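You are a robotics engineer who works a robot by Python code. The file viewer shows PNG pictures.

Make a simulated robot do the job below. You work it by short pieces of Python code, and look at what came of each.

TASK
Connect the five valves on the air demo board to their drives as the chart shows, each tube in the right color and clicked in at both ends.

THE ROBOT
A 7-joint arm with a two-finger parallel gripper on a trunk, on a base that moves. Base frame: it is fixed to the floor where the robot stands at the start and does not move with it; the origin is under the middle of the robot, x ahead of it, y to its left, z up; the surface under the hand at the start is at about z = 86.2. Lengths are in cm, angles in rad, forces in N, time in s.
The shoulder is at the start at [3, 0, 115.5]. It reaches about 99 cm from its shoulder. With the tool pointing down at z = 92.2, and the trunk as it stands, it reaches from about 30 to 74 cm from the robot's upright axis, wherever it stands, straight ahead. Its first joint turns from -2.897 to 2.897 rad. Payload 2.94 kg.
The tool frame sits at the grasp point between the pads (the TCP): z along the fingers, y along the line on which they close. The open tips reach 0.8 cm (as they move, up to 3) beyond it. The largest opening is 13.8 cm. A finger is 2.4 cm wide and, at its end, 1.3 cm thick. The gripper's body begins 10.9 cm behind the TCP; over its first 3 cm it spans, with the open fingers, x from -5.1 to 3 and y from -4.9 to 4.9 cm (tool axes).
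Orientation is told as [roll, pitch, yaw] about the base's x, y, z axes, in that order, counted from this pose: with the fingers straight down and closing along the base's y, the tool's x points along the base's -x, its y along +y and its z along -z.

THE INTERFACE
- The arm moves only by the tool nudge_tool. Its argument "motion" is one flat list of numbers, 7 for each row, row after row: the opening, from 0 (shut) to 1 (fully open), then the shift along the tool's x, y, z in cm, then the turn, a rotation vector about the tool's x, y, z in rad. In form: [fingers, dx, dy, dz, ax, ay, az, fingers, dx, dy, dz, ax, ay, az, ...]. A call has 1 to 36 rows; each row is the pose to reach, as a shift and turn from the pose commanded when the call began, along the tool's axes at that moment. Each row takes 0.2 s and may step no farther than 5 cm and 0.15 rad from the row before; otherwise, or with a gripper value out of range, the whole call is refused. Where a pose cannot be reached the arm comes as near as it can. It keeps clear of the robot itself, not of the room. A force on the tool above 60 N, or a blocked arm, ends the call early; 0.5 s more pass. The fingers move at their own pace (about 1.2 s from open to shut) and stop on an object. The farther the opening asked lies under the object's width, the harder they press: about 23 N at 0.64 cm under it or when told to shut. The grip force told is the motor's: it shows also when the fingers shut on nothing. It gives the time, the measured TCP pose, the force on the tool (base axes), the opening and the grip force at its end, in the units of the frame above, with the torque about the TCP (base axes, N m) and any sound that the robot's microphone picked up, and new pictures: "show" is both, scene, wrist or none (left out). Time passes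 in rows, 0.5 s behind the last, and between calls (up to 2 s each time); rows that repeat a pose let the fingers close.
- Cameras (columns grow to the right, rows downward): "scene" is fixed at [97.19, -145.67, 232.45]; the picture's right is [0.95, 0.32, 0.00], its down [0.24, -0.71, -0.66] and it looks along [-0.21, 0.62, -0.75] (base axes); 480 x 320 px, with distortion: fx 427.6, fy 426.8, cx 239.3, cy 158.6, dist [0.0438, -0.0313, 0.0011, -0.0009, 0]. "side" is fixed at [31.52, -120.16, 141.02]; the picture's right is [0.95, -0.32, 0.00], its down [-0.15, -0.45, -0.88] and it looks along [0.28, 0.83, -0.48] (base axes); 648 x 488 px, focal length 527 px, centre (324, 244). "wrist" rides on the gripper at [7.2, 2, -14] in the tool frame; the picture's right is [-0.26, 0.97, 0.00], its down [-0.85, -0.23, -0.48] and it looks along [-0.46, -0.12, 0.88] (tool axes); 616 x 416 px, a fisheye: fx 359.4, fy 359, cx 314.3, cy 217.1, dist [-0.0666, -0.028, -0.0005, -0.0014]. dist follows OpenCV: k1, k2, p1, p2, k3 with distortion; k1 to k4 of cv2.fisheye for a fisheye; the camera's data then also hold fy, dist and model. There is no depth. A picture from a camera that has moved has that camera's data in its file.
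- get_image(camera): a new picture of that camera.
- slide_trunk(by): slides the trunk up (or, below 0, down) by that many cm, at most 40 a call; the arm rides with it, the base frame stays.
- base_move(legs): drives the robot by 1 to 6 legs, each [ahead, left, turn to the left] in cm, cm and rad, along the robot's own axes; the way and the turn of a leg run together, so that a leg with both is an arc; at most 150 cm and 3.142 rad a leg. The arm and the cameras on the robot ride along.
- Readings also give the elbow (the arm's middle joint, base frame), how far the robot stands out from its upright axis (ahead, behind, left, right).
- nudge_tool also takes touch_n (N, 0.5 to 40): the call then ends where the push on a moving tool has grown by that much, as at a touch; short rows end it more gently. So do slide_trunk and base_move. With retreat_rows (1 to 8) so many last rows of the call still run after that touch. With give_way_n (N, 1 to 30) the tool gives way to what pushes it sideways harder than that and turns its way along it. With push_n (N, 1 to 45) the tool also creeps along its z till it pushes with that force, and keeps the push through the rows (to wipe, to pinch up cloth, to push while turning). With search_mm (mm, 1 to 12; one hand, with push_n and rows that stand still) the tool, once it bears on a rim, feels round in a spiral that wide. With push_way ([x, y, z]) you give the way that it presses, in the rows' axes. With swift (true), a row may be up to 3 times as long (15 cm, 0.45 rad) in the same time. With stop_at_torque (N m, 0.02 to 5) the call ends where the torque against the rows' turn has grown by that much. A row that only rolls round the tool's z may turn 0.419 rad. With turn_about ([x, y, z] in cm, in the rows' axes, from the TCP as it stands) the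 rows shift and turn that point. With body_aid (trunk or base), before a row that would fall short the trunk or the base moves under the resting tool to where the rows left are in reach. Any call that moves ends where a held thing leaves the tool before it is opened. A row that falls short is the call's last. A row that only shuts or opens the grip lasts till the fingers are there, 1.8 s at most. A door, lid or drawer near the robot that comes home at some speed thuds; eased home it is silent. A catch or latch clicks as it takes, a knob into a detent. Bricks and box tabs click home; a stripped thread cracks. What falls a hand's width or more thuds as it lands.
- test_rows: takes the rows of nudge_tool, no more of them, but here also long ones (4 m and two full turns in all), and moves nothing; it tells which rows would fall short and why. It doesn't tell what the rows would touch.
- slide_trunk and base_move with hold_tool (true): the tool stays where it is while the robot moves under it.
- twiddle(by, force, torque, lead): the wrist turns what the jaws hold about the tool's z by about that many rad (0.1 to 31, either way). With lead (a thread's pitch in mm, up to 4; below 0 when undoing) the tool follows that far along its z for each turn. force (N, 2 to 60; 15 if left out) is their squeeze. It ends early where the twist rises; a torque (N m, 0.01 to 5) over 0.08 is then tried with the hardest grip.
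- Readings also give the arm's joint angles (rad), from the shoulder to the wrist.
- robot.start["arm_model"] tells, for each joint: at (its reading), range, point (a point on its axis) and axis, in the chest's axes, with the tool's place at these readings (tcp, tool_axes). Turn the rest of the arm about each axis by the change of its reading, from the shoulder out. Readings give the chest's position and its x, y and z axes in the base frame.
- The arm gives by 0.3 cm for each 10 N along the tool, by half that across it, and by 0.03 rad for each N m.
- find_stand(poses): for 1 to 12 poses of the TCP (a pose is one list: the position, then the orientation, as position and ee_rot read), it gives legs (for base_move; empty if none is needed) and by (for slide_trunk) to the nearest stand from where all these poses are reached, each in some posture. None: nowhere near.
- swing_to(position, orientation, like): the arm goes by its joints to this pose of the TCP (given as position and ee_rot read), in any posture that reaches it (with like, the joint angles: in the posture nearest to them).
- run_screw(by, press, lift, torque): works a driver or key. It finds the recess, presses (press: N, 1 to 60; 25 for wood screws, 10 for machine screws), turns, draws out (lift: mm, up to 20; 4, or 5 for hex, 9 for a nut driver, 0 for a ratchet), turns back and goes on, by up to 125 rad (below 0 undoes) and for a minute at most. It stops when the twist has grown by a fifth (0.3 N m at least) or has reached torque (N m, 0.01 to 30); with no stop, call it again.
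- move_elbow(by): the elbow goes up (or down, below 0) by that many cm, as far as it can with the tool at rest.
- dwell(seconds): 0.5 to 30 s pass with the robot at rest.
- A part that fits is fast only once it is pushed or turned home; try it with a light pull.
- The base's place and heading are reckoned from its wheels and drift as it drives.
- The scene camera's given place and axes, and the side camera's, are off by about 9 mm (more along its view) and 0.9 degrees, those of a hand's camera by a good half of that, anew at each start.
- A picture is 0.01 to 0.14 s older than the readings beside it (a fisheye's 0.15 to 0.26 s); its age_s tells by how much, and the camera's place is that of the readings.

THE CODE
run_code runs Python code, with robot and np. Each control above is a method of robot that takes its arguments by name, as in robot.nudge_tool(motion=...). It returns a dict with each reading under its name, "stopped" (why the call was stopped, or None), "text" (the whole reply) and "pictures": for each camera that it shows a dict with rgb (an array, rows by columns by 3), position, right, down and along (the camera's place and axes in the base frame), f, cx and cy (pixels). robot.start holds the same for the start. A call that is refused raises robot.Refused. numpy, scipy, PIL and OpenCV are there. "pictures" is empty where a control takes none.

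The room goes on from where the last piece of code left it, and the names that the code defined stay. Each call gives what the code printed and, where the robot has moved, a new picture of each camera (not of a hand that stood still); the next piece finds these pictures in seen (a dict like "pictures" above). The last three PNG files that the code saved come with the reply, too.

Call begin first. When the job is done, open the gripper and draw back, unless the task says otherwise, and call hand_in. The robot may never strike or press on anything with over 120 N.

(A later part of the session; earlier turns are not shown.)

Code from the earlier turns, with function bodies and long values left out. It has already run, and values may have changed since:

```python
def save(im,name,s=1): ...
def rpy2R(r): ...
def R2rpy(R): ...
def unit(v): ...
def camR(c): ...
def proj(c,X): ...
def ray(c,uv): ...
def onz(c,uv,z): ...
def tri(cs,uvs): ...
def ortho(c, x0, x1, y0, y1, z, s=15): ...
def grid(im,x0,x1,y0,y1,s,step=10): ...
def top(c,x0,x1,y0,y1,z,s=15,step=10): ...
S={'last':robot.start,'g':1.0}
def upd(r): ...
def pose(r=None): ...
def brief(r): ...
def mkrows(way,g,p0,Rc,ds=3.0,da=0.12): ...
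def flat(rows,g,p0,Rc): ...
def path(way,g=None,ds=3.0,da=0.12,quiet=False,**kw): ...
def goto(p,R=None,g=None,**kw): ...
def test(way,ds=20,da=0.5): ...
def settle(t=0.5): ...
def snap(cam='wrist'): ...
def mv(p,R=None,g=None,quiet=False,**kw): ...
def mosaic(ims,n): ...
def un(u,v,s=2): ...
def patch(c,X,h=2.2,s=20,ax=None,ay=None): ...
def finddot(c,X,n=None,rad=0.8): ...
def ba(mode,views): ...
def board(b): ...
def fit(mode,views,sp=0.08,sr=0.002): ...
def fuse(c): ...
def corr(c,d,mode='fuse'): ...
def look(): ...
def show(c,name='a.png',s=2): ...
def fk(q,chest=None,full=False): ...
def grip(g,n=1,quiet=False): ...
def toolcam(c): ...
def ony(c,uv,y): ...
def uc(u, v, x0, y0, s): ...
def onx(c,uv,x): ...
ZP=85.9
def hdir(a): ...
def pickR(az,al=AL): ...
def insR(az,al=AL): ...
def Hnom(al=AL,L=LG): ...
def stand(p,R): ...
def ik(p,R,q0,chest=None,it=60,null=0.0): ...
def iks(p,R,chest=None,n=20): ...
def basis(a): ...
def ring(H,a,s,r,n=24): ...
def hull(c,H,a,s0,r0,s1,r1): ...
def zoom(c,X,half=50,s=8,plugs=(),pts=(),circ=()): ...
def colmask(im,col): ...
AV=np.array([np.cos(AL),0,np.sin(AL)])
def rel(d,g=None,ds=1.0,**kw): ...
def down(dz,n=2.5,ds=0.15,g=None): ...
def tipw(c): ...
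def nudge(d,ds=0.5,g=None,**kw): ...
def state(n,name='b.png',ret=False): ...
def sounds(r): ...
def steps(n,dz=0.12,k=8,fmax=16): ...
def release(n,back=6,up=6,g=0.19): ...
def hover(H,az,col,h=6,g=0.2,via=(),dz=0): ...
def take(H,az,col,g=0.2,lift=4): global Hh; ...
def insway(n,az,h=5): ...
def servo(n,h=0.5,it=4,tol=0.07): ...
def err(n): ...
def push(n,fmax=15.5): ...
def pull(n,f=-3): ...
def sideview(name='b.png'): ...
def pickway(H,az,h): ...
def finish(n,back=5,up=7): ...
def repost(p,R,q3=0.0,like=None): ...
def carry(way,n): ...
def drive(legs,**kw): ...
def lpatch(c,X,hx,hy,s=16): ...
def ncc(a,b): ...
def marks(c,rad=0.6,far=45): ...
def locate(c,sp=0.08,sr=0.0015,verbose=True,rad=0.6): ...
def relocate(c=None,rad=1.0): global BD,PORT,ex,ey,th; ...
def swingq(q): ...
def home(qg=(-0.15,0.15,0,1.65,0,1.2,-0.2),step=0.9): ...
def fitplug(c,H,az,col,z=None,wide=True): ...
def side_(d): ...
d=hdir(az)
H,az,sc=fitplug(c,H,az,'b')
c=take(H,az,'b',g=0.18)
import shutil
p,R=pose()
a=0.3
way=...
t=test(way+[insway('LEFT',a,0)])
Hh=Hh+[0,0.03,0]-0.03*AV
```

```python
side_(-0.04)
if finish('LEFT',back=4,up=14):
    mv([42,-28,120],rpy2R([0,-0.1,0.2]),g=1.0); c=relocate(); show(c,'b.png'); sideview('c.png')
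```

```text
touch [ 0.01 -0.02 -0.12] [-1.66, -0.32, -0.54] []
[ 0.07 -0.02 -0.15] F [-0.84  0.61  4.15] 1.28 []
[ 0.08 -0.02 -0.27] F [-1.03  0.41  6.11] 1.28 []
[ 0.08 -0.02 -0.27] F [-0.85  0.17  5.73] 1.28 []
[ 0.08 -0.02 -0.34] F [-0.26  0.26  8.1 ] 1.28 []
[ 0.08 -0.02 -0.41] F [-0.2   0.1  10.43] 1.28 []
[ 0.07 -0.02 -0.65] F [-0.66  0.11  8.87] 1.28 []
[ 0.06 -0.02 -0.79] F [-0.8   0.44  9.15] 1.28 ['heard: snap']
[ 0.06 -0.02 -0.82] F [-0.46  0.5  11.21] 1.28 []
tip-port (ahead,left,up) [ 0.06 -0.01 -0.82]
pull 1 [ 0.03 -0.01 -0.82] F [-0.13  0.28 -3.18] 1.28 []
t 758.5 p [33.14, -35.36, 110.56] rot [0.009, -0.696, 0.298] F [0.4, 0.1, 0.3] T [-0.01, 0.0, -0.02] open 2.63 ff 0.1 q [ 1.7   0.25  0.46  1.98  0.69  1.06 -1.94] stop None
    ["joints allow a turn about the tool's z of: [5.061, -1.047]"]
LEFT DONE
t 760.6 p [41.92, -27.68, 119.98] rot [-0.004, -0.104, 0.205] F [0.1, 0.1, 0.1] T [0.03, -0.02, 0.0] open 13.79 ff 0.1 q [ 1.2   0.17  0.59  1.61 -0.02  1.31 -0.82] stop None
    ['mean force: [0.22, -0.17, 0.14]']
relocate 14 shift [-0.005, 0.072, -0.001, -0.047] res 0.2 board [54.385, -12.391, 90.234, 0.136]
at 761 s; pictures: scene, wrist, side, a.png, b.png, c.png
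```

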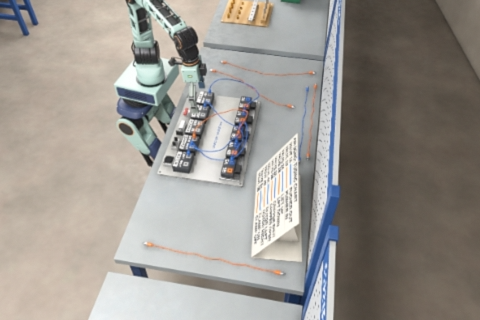

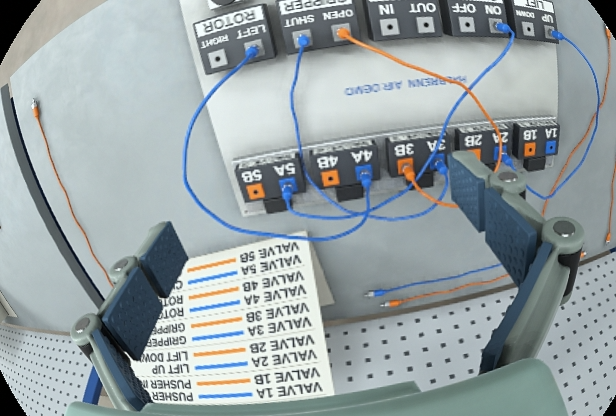

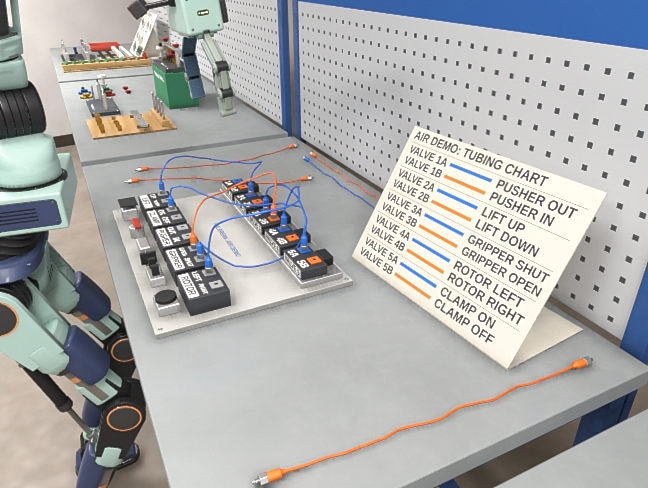

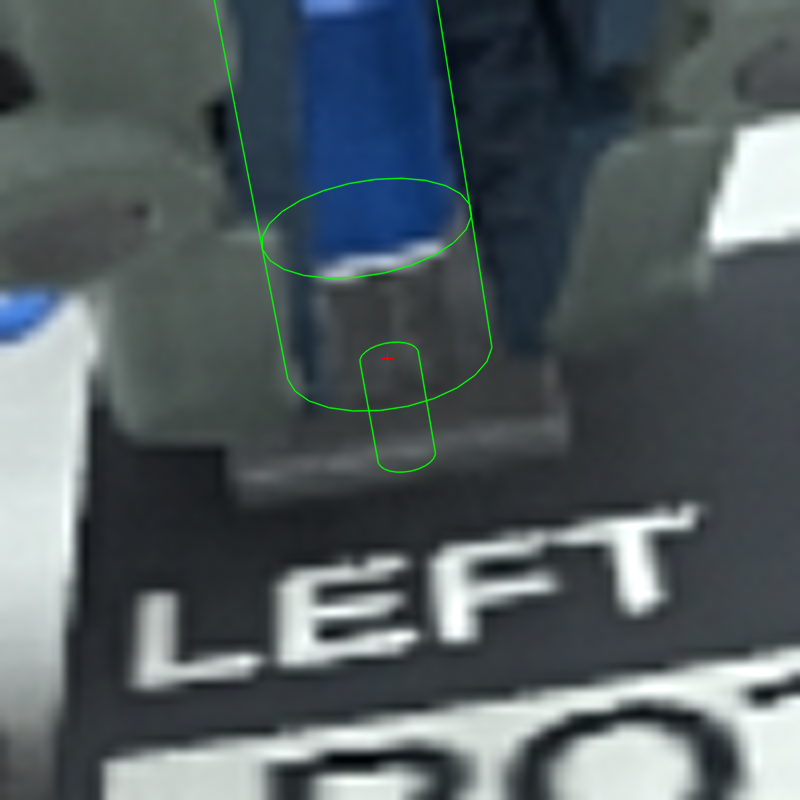

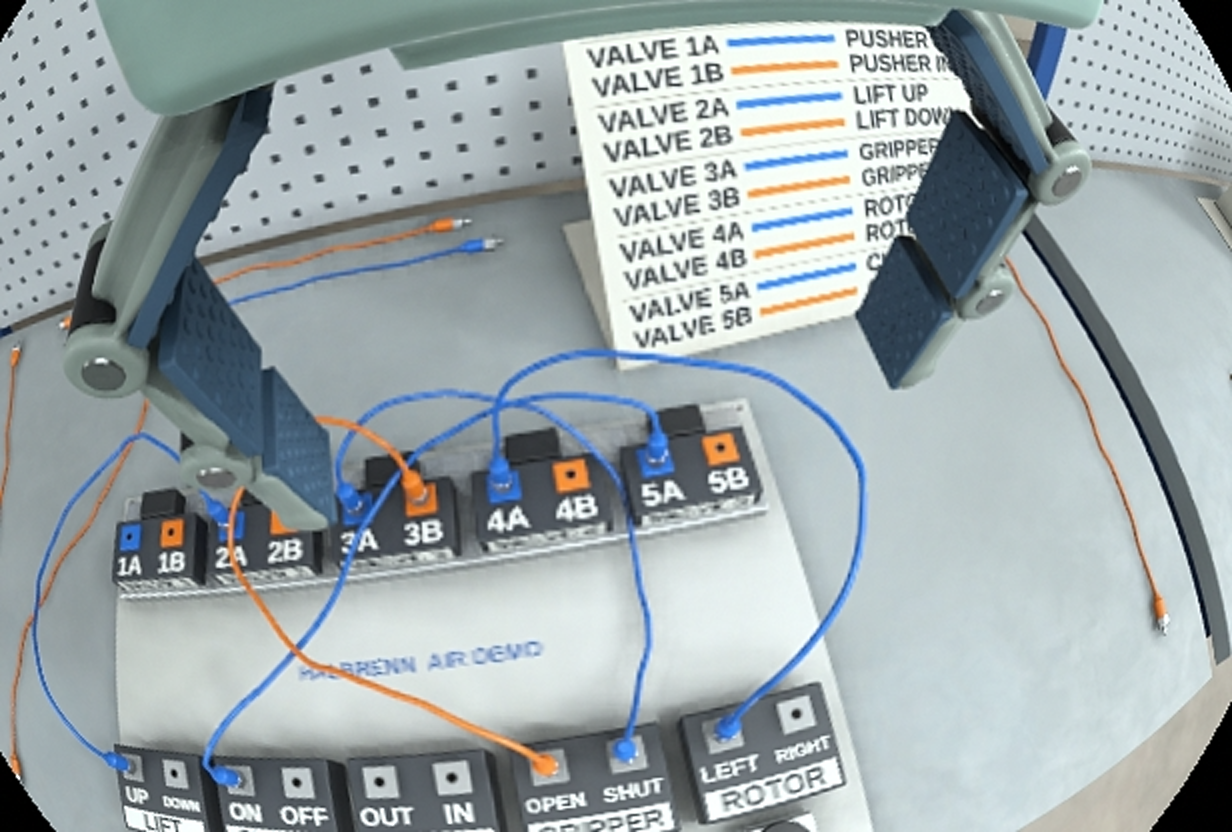

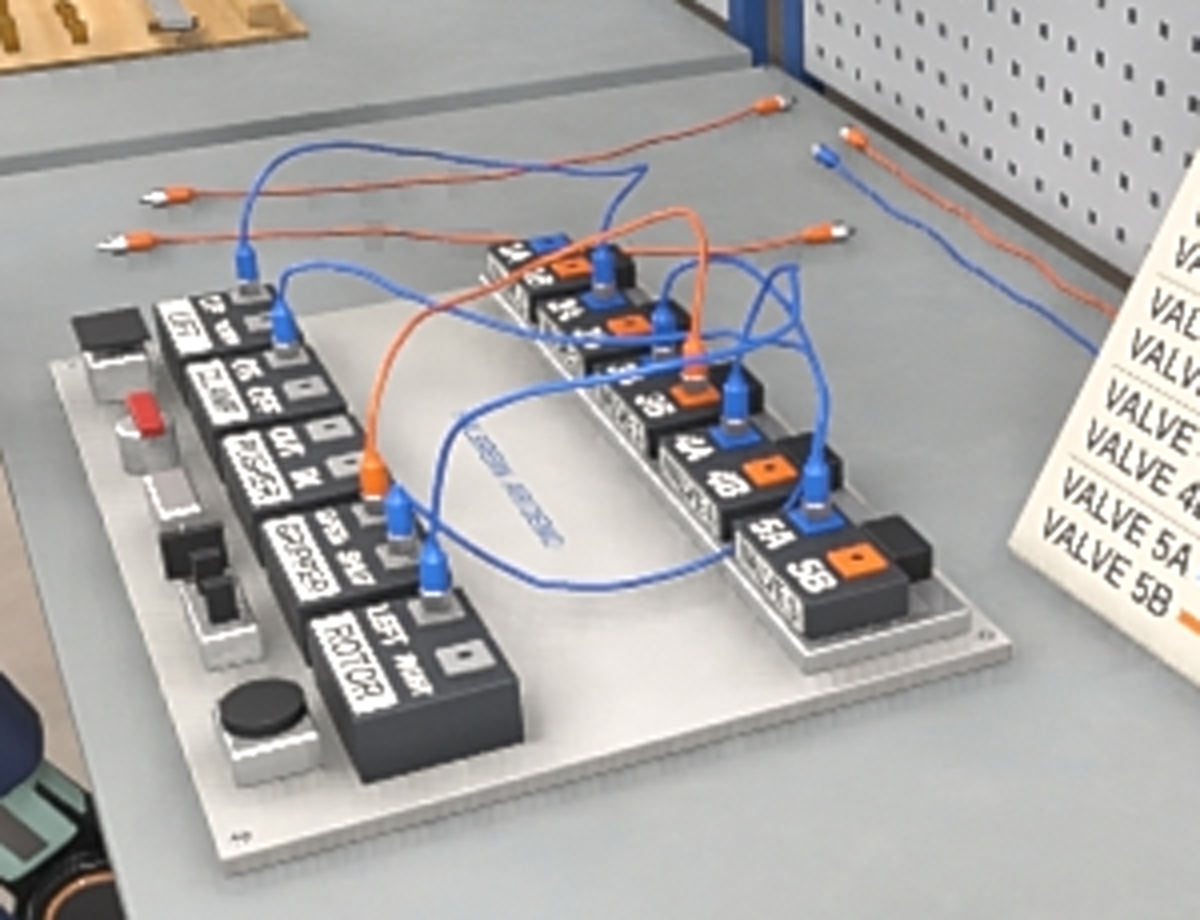

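```python
mv([50,10,118],rpy2R([0,0,-0.6]),g=0.7); c=relocate(); save(top(c,15,90,-10,58,ZP,16,5),'a.png')
```

```text
t 764.1 p [49.7, 9.85, 118.09] rot [-0.001, 0.005, -0.597] F [0.3, -0.5, -0.1] T [-0.02, 0.02, 0.01] open 9.71 ff 0.0 q [ 0.48  0.29  0.88  1.58 -0.22  1.37  1.02] stop None
    ['mean force: [-0.05, 0.13, -0.33]']
relocate 10 shift [-0.07, -0.1, 0.001, 0.019] res 0.1 board [54.314, -12.492, 90.234, 0.137]
at 764 s; pictures: scene, wrist, side, a.png
```

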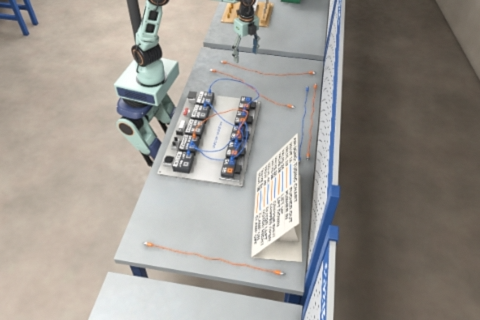

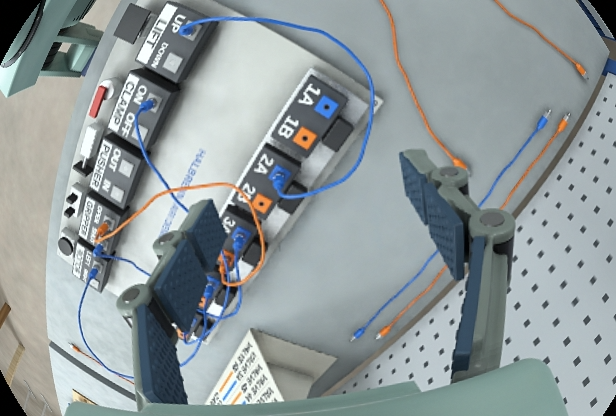

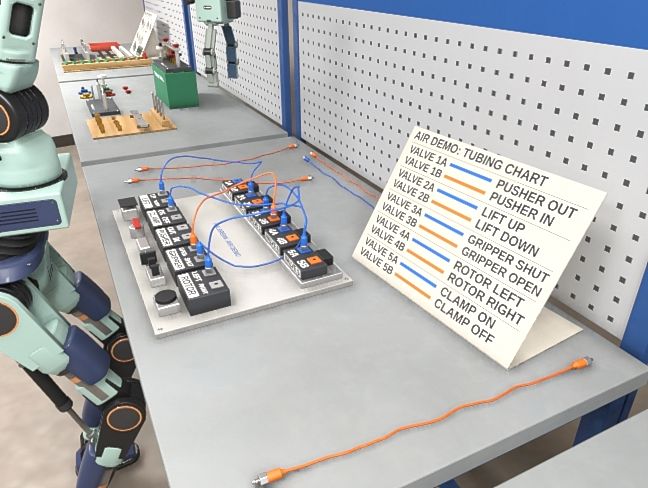

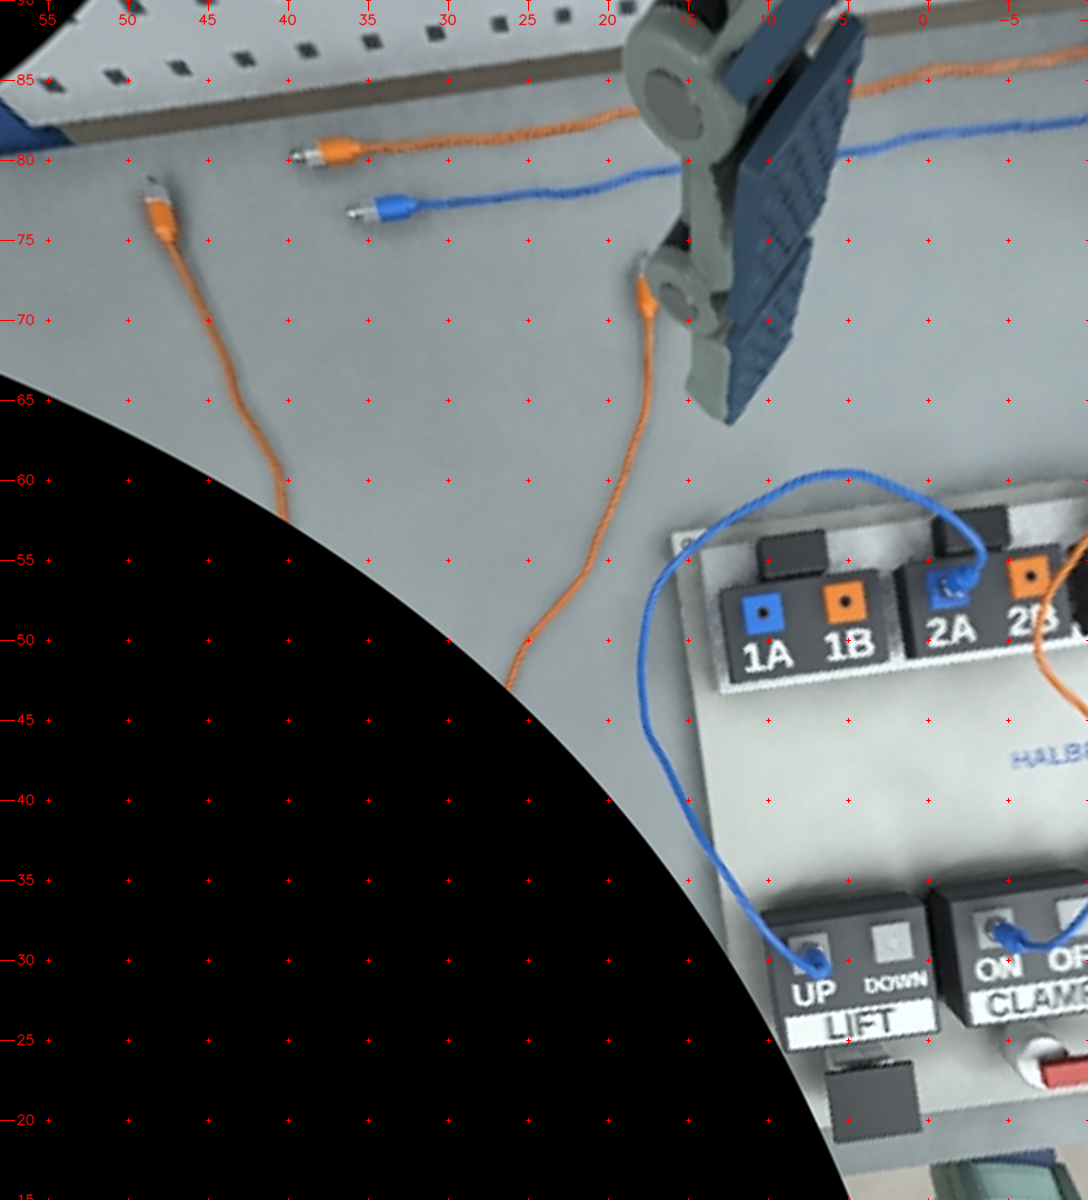

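```python
H=np.array([22.6,31.2,ZP]); az=3.3
via=[([42,30,112],rpy2R([0,0.3,0.1])),pickway(H,az,14)]
t=test(via+[pickway(H,az,0)]); print(t)
if 'every' in t:
    H,az,z0=hover(H,az,'o',via=via); brief(S['last']); save(z0,'b.png'); c=take(H,az,'o'); brief(S['last'])
```

```text
every row is in reach
hover fit [23.25 32.05 85.9 ] 3.237 509
t 768.6 p [26.49, 32.18, 93.62] rot [0.002, 0.867, 0.15] F [-0.7, 0.5, 0.4] T [-0.02, 0.01, 0.0] open 2.73 ff 0.0 q [-0.12  1.12  0.92  1.57 -0.21  1.44  0.91] stop None
    ['mean force: [0.19, 0.04, 0.27]']
near fit [23.11 32.3  85.9 ] 3.19 831
down: z-nom 0.06 touch Ht [ 0.36 -0.03  3.45] along err -0.22 daz -0.03 1043
down: z-nom 0.03 touch Ht [0.51 0.04 3.57] along err -0.03 daz -0.04 1020
opening 1.29 22.7
t 780.4 p [26.24, 32.61, 91.81] rot [-0.001, 0.873, 0.092] F [0.3, 0.3, -0.8] T [-0.02, 0.01, 0.0] open 1.29 ff 22.7 q [-0.13  1.13  0.87  1.58 -0.18  1.38  0.91] stop None
    ['mean force: [-0.28, 0.14, -0.19]']
at 780 s; pictures: scene, wrist, side, b.png, a.png
```

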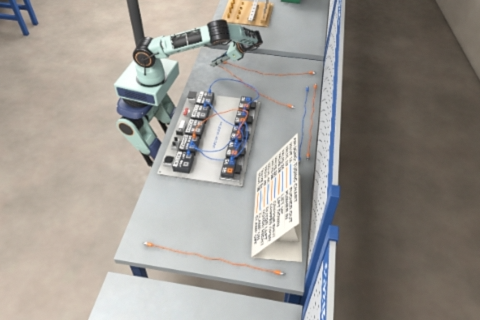

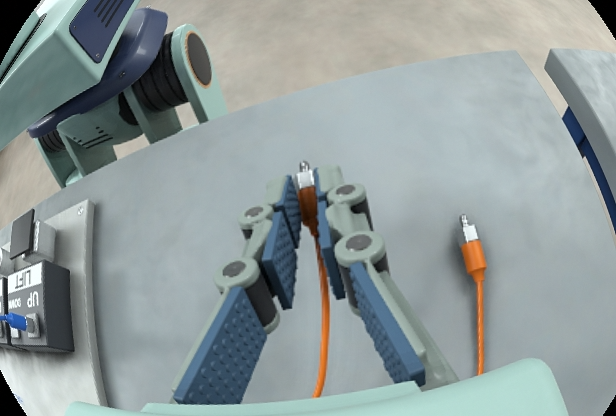

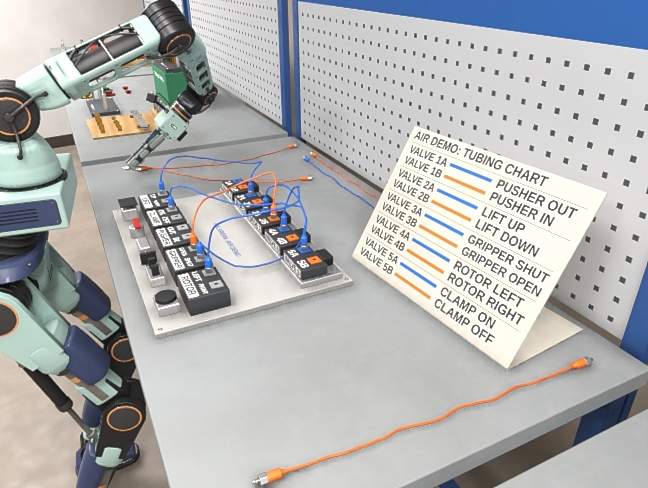

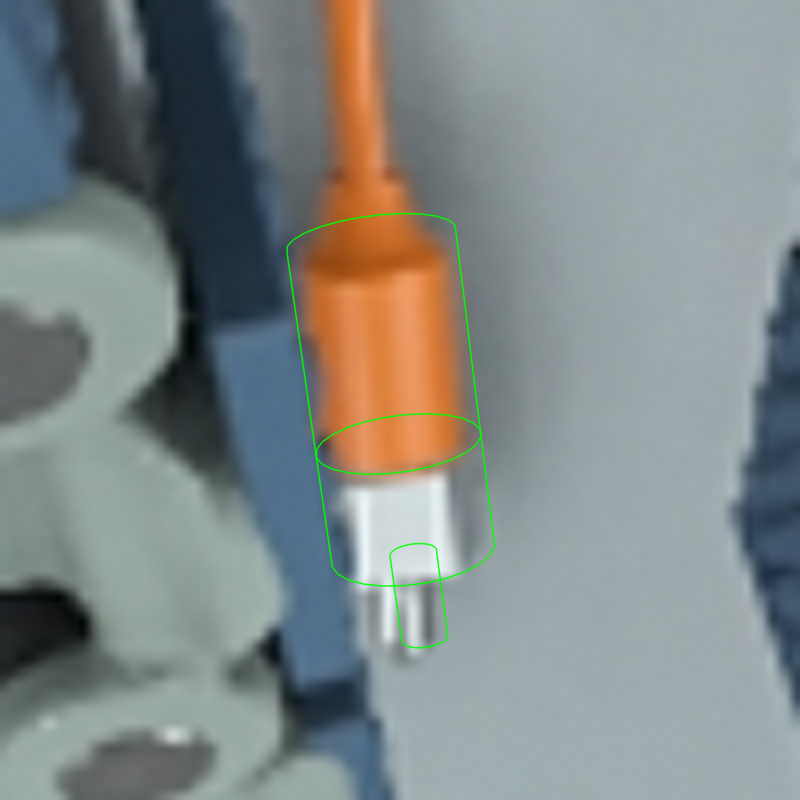

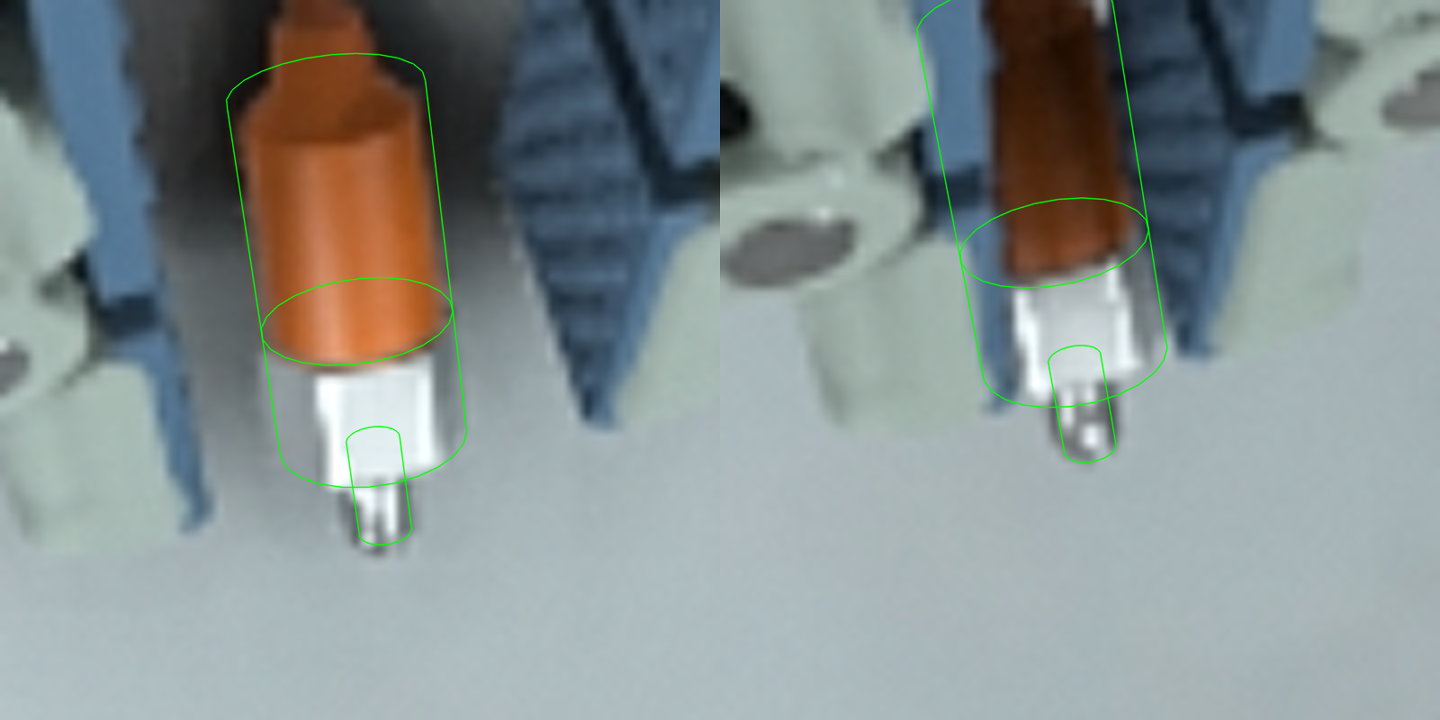

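```python
p,R=pose(); Hh=Hh-0.03*AV
r=path([(p+[5,-3,14],R),([36,16,115],rpy2R([0,0.3,0.1])),([35,4,113],rpy2R([0,0,0.14]))],ds=2,da=0.1,touch_n=5); settle()
if not r['stopped']:
    drive([[-23,0,0]],hold_tool=True); c=relocate()
    a=0.14; way=[insway('DOWN',a,13),insway('DOWN',a,4)]; t=test(way+[insway('DOWN',a,0)]); print(t)
    if 'every' in t: carry(way,'DOWN')
```

```text
t 800.1 p [35.18, 3.78, 112.97] rot [-0.003, -0.002, 0.141] F [-0.6, 0.2, 0.3] T [-0.02, -0.01, -0.03] open 1.29 ff 23.0 q [-0.68 -0.22 -0.46  2.17 -0.11  1.17  0.13] stop None
    ["joints allow a turn about the tool's z of: [1.396, -4.189]"]
t 806.5 p [35.32, 4.0, 113.05] rot [-0.001, -0.001, 0.147] F [-0.5, -1.0, -0.2] T [-0.01, 0.02, -0.01] open 1.29 ff 22.7 q [-0.45  0.48 -0.54  1.4   0.25  1.32 -0.24] stop None
    ['mean force: [-0.17, 0.37, -0.42]']
[-20.36, -0.62, 0.007] [61.1, 28.3, 28.3, 28.3]
relocate 14 shift [-0.273, -0.004, -0.003, -0.01] res 0.3 board [54.041, -12.495, 90.234, 0.135]
every row is in reach
t 813.9 p [30.11, 3.22, 97.53] rot [-0.001, -0.698, 0.145] F [0.7, 0.2, -0.4] T [0.01, -0.03, -0.05] open 1.29 ff 23.0 q [-0.58  0.32 -0.59  2.45  2.49  0.35 -2.5 ] stop None
    ["joints allow a turn about the tool's z of: [5.934, -1.92]"]
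locate ['1A', 't1A', 'tUP', 'DOWN', 'tDOWN', 'tON', 'OFF', 'tOFF', 'OUT', 'tOUT', 'IN', 'tIN'] res [0.3 0.1 0.1 0.1 0.1 0.  0.1 0.  0.1 0.  0.  0.1] shift [ 0.06 -0.03 -0.05]
err [-0.05  0.16 -2.73]
err [ 0.01 -0.13  0.06]
err [-0.05 -0.04 -0.05]
tilt [-0. -0. -1.]
tip-port (ahead,left,up) [0.05 0.04 0.55]
at 818 s; pictures: scene, wrist, side, a.png, b.png
```

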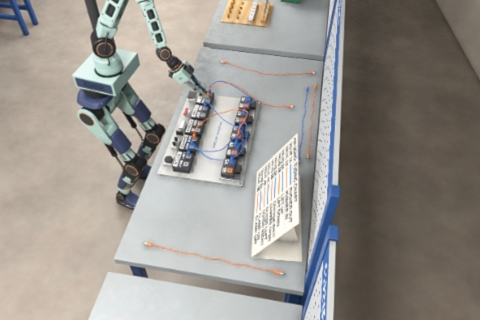

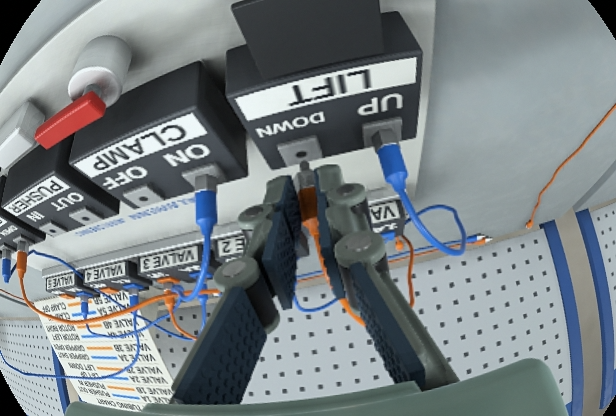

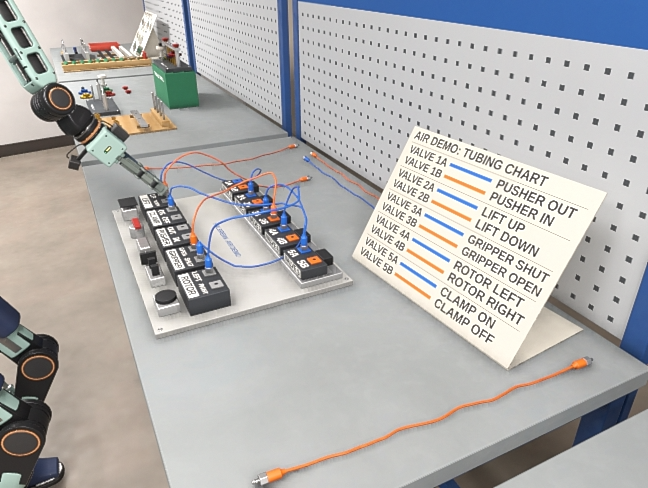

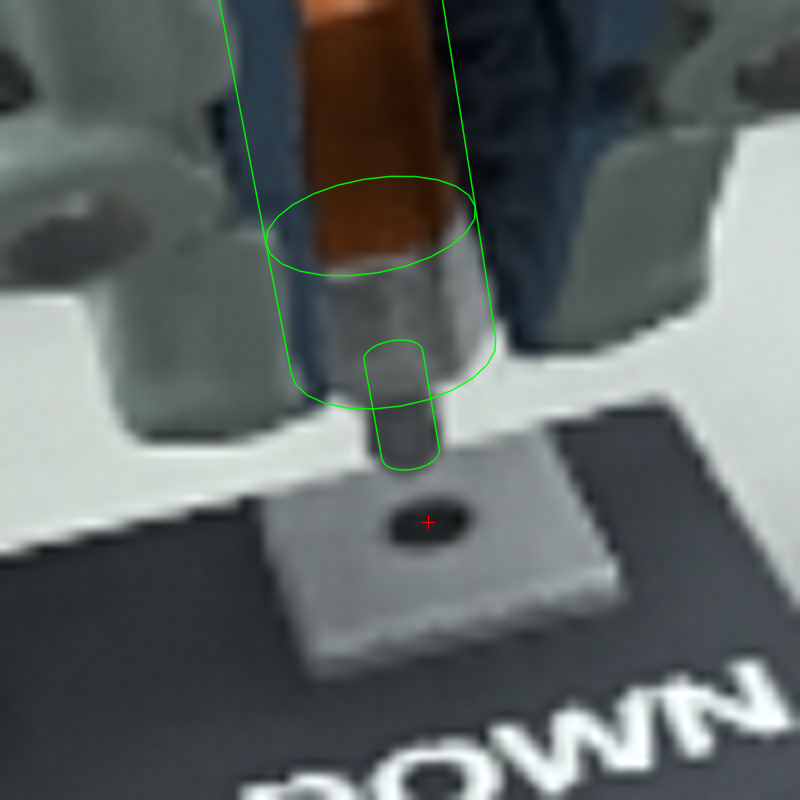

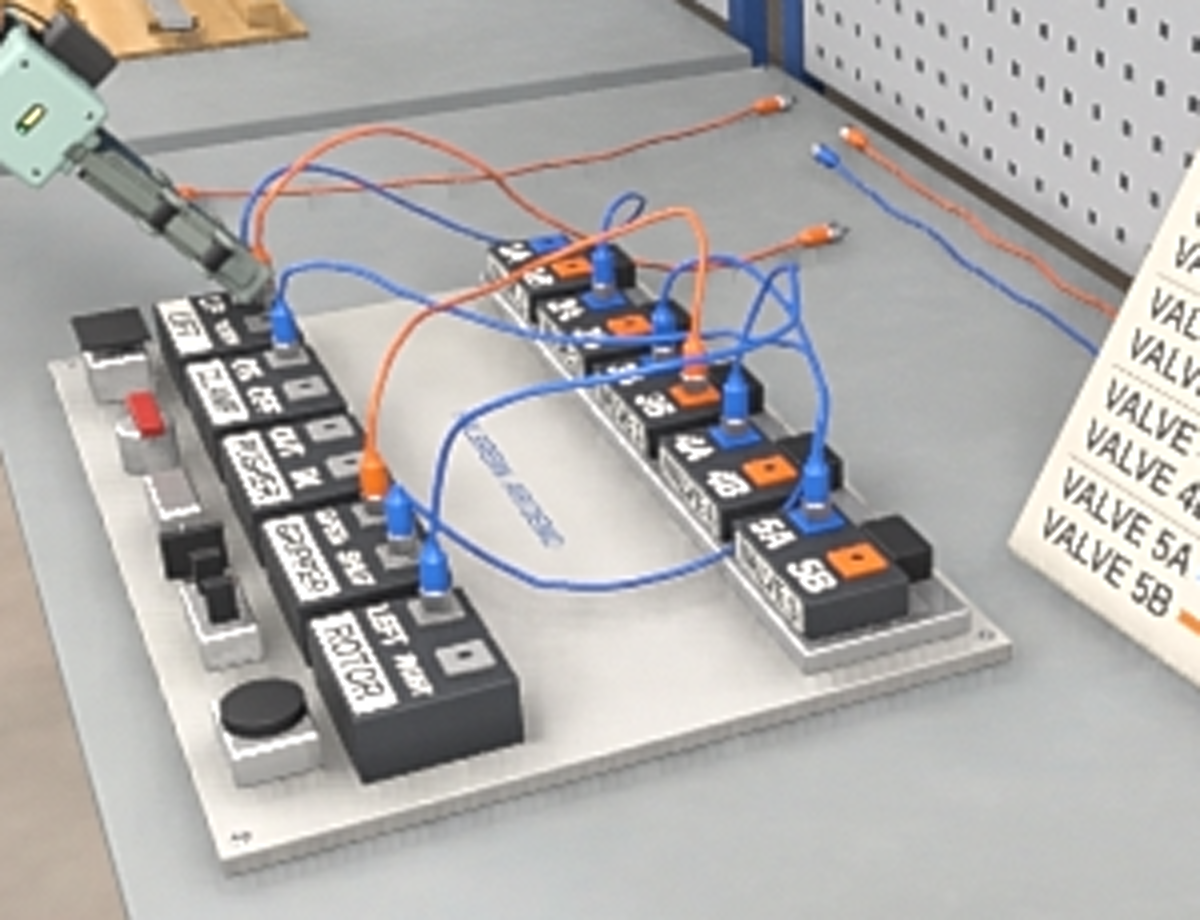

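```python
if finish('DOWN',back=4,up=6):
    p,R=pose(); mv([30,4,114],rpy2R([0,-0.3,0.14]),g=0.3); mv([40,6,120],rpy2R([0,-0.1,0.14])); drive([[12,0,0]],hold_tool=True); home(); mv([52,8,116],rpy2R([0,0,0.1]),g=1.0); c=relocate(); save(top(c,30,90,-20,58,ZP,18,5),'b.png')
```

```text
touch [ 0.05 -0.   -0.22] [-1.74, -0.52, -2.39] []
[ 0.12 -0.   -0.22] F [-1.82 -0.27 -1.29] 1.29 []
[ 0.12  0.   -0.22] F [-0.11 -0.6   3.19] 1.29 []
[ 0.13 -0.   -0.24] F [ 0.01 -0.77  5.25] 1.29 []
[ 0.12  0.   -0.28] F [-0.37 -0.58  7.1 ] 1.29 []
[ 0.12  0.   -0.35] F [-0.88 -0.24 10.18] 1.29 []
[ 0.12  0.   -0.37] F [-0.56 -0.73 10.2 ] 1.29 []
[ 0.15  0.02 -0.44] F [-0.26 -2.28 12.77] 1.29 []
[ 0.15  0.01 -0.69] F [-0.94 -0.39 10.56] 1.29 []
[ 0.13  0.01 -0.75] F [-0.74 -2.11 10.15] 1.29 ['heard: snap']
[ 0.16  0.01 -0.82] F [-1.48 -1.78 14.27] 1.29 []
tip-port (ahead,left,up) [ 0.16  0.01 -0.82]
pull 3 [ 0.04  0.   -0.81] F [-0.57 -1.11 -5.25] 1.29 []
t 836.9 p [27.53, 2.85, 102.77] rot [-0.003, -0.697, 0.144] F [-0.9, 0.0, 0.0] T [0.0, -0.05, -0.03] open 2.68 ff 0.1 q [-0.77  0.09 -0.76  2.49  2.31  0.17 -2.38] stop None
    ["joints allow a turn about the tool's z of: [5.934, -1.222]"]
DOWN DONE
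t 840.4 p [30.11, 4.04, 113.83] rot [0.0, -0.301, 0.138] F [0.4, 0.4, 0.3] T [-0.01, 0.02, 0.01] open 4.17 ff 0.1 q [-1.3   0.66 -1.69  1.9   0.88  1.15 -0.76] stop None
    ['mean force: [-0.25, -0.2, 0.24]']
t 842.2 p [39.76, 5.97, 119.9] rot [0.001, -0.095, 0.139] F [0.2, -0.1, 0.4] T [0.01, 0.01, 0.01] open 4.17 ff 0.1 q [-0.74  0.81 -1.36  1.13  0.85  1.64 -0.49] stop None
    ['mean force: [-0.2, 0.22, -0.2]']
t 845.8 p [39.8, 6.13, 119.92] rot [0.003, -0.099, 0.143] F [0.7, -0.6, 0.1] T [0.01, 0.02, 0.01] open 4.17 ff 0.2 q [-1.23  0.65 -1.67  1.64  0.7   1.5  -0.59] stop None
    ['mean force: [0.26, -0.24, -0.03]']
[-8.14, -0.61, 0.012] [52.4, 28.3, 28.3, 28.3]
path box [ 39.45   4.02 112.04] [ 41.46   7.31 119.96]
unsafe
t 847.7 p [52.15, 8.02, 115.86] rot [-0.006, 0.002, 0.097] F [-0.7, -0.6, -0.3] T [-0.01, 0.03, -0.02] open 13.79 ff 0.1 q [-0.71  0.91 -1.32  1.07  0.87  1.69 -0.41] stop None
    ['mean force: [0.01, 0.22, 0.17]']
relocate 9 shift [0.027, 0.019, -0.0, 0.068] res 0.1 board [54.068, -12.476, 90.234, 0.134]
at 848 s; pictures: scene, wrist, side, a.png, b.png
```

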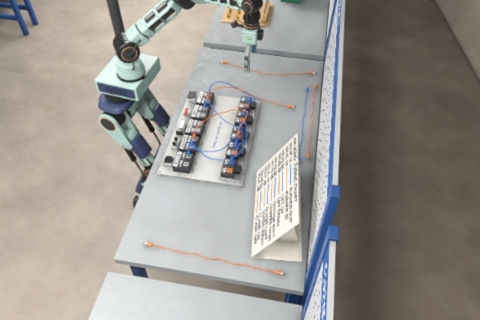

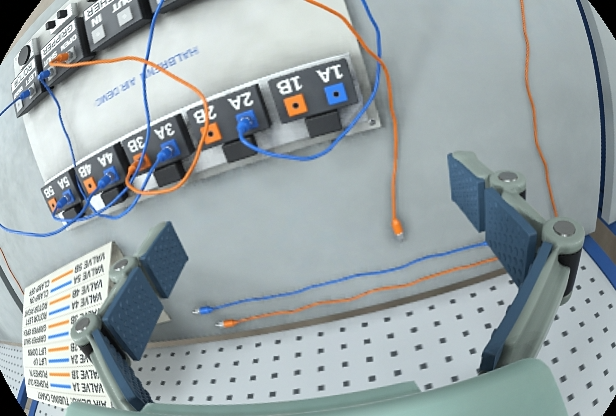

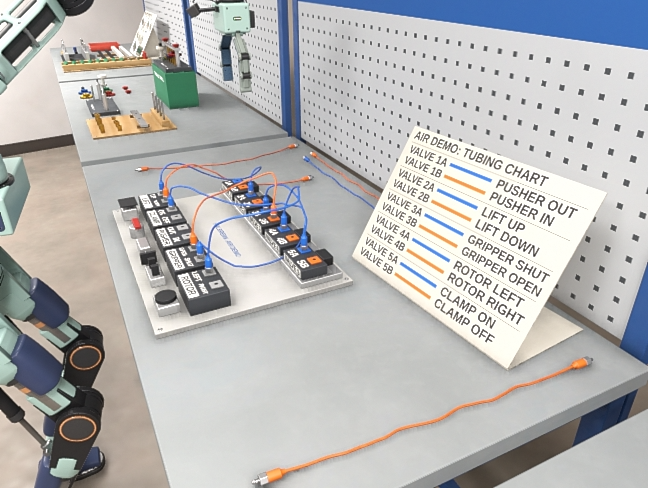

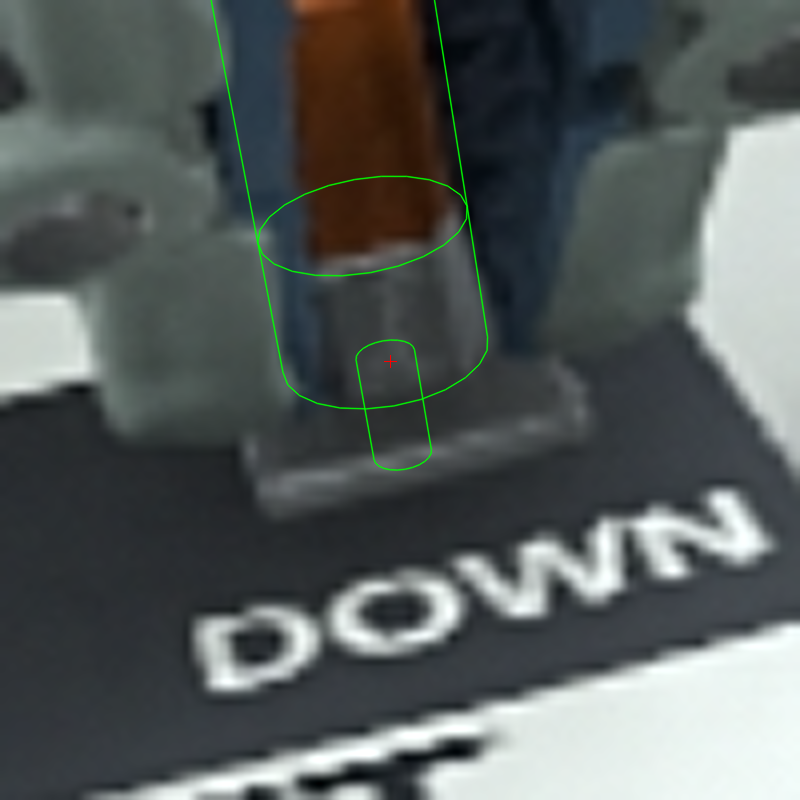

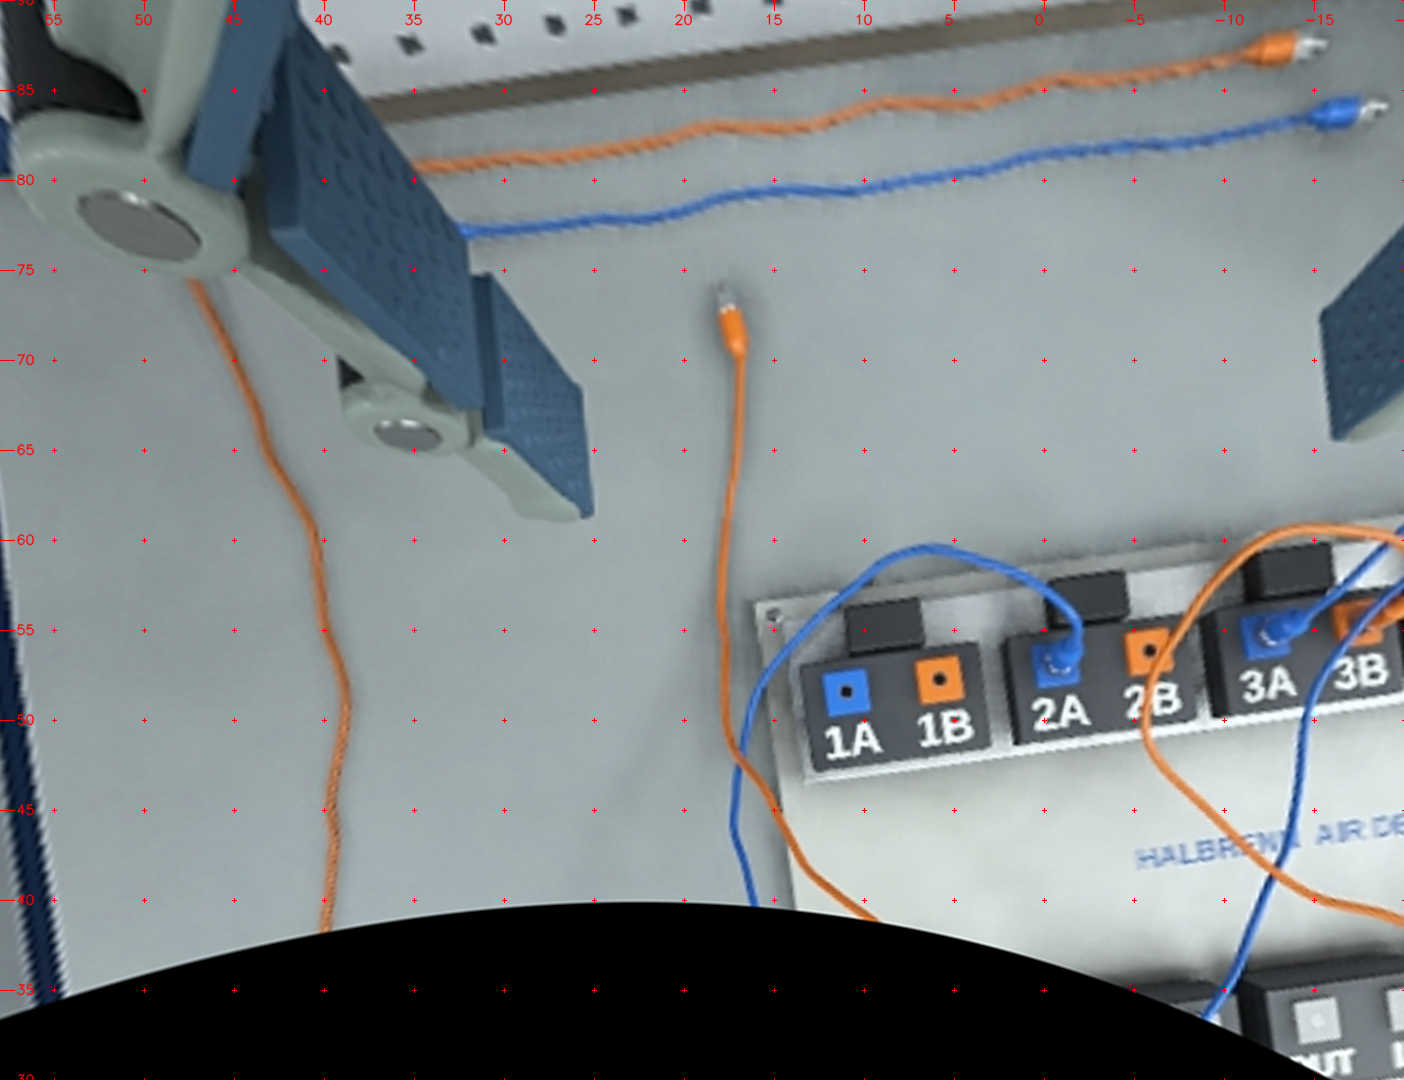

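```python
H,az,sc=fitplug(c,np.array([73.7,17.8,ZP]),0.25,'o'); print(H,az,sc)
mv([45,8,126],rpy2R([0,-0.1,0.1]),g=0.2); home((-0.15,0.2,0,1.5,0,1.2,-0.1))
via=[([50,16,116],rpy2R([0,0,-1.2])),([56,16,112],rpy2R([0,0.3,-2.3])),pickway(H,az,16)]
t=test(via+[pickway(H,az,0)]); print(t)
if 'every' in t:
    H,az,z0=hover(H,az,'o',via=via); brief(S['last']); save(z0,'b.png'); c=take(H,az,'o'); brief(S['last'])
```

```text
[73.35 17.66 85.9 ] 0.23335934706463454 121.27125817139944
t 849.6 p [44.9, 7.96, 125.81] rot [0.002, -0.101, 0.099] F [-0.2, 0.2, -0.1] T [0.01, -0.01, 0.0] open 2.71 ff 0.0 q [-0.99  0.68 -1.52  1.26  0.74  1.69 -0.43] stop None
    ['mean force: [0.0, -0.17, 0.25]']
path box [ 44.98   4.11 118.07] [ 46.09   8.14 125.86]
t 853.2 p [45.98, 8.1, 122.2] rot [-0.023, -0.243, 0.265] F [-0.3, -0.4, -0.5] T [0.0, 0.02, 0.0] open 2.71 ff 0.0 q [-0.18  0.2  -0.03  1.5   0.01  1.2  -0.1 ] stop None
    ['mean force: [-0.15, -0.17, -0.07]']
would fall short: row 8 (row 8: the arm is stretched; short by 5.3 cm and 3.735 rad; another posture of the arm reaches the last pose; with body_aid the robot looks for a place from which the rows are in reach)
at 853 s; pictures: scene, wrist, side
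```

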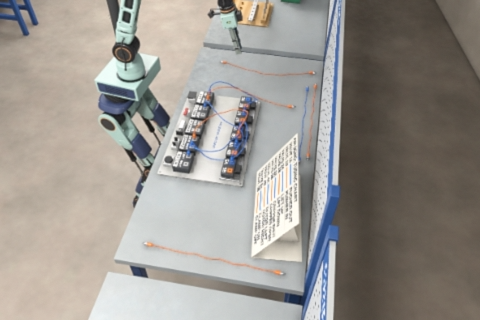

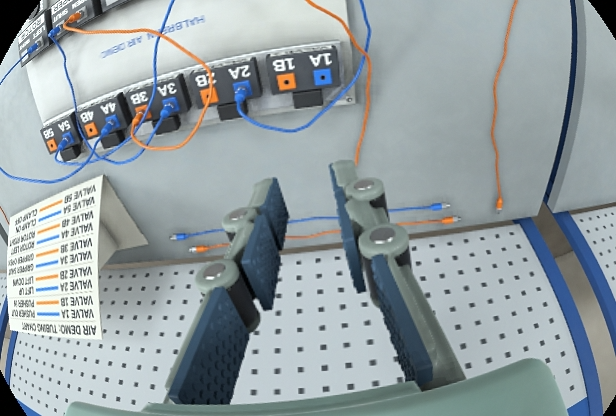

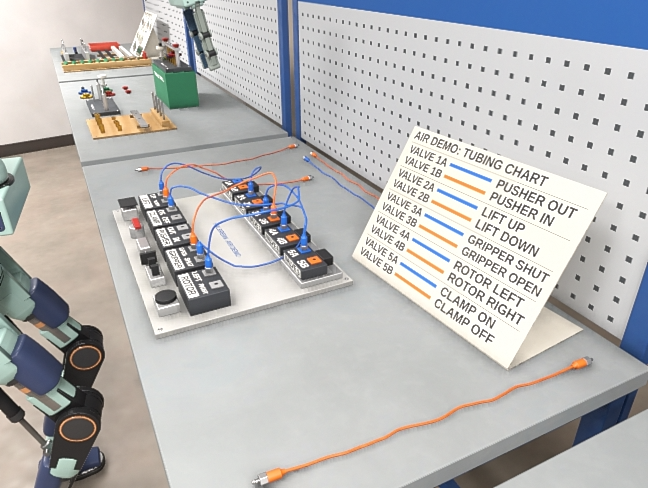

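```python
mv(*via[0]); via=via[1:]
t=test(via+[pickway(H,az,0)]); print(t)
if 'every' in t:
    H,az,z0=hover(H,az,'o',via=via); brief(S['last']); save(z0,'b.png'); c=take(H,az,'o'); brief(S['last'])
```

```text
t 856.9 p [50.21, 16.19, 116.06] rot [-0.005, -0.004, -1.205] F [-0.8, 0.1, -0.1] T [-0.01, -0.03, -0.01] open 2.71 ff 0.0 q [-0.4   0.6  -0.2   1.08  0.11  1.48  1.43] stop None
    ['mean force: [-0.18, 0.21, 0.33]']
every row is in reach
hover fit [73.28 17.55 85.9 ] 0.248 597
t 862.0 p [70.03, 16.75, 93.89] rot [-0.008, 0.873, -2.908] F [0.4, -0.4, -0.3] T [-0.03, 0.02, -0.05] open 2.71 ff 0.1 q [-0.02  0.92  0.29  1.5   0.7  -0.18  2.26] stop None
    ['mean force: [0.24, -0.12, 0.18]']
near fit [73.27 17.53 85.9 ] 0.239 854
down: z-nom 0.03 touch Ht [ 0.55 -0.    3.62] along err 0.03 daz 0.01 939
opening 1.29 22.8
t 871.2 p [70.18, 16.62, 91.58] rot [-0.002, 0.873, -2.897] F [-0.2, 0.9, -0.3] T [0.0, 0.03, 0.01] open 1.29 ff 22.8 q [ 0.02  0.98  0.34  1.48  0.67 -0.22  2.23] stop None
    ['mean force: [-0.14, -0.09, -0.28]']
at 871 s; pictures: scene, wrist, side, b.png, a.png
```

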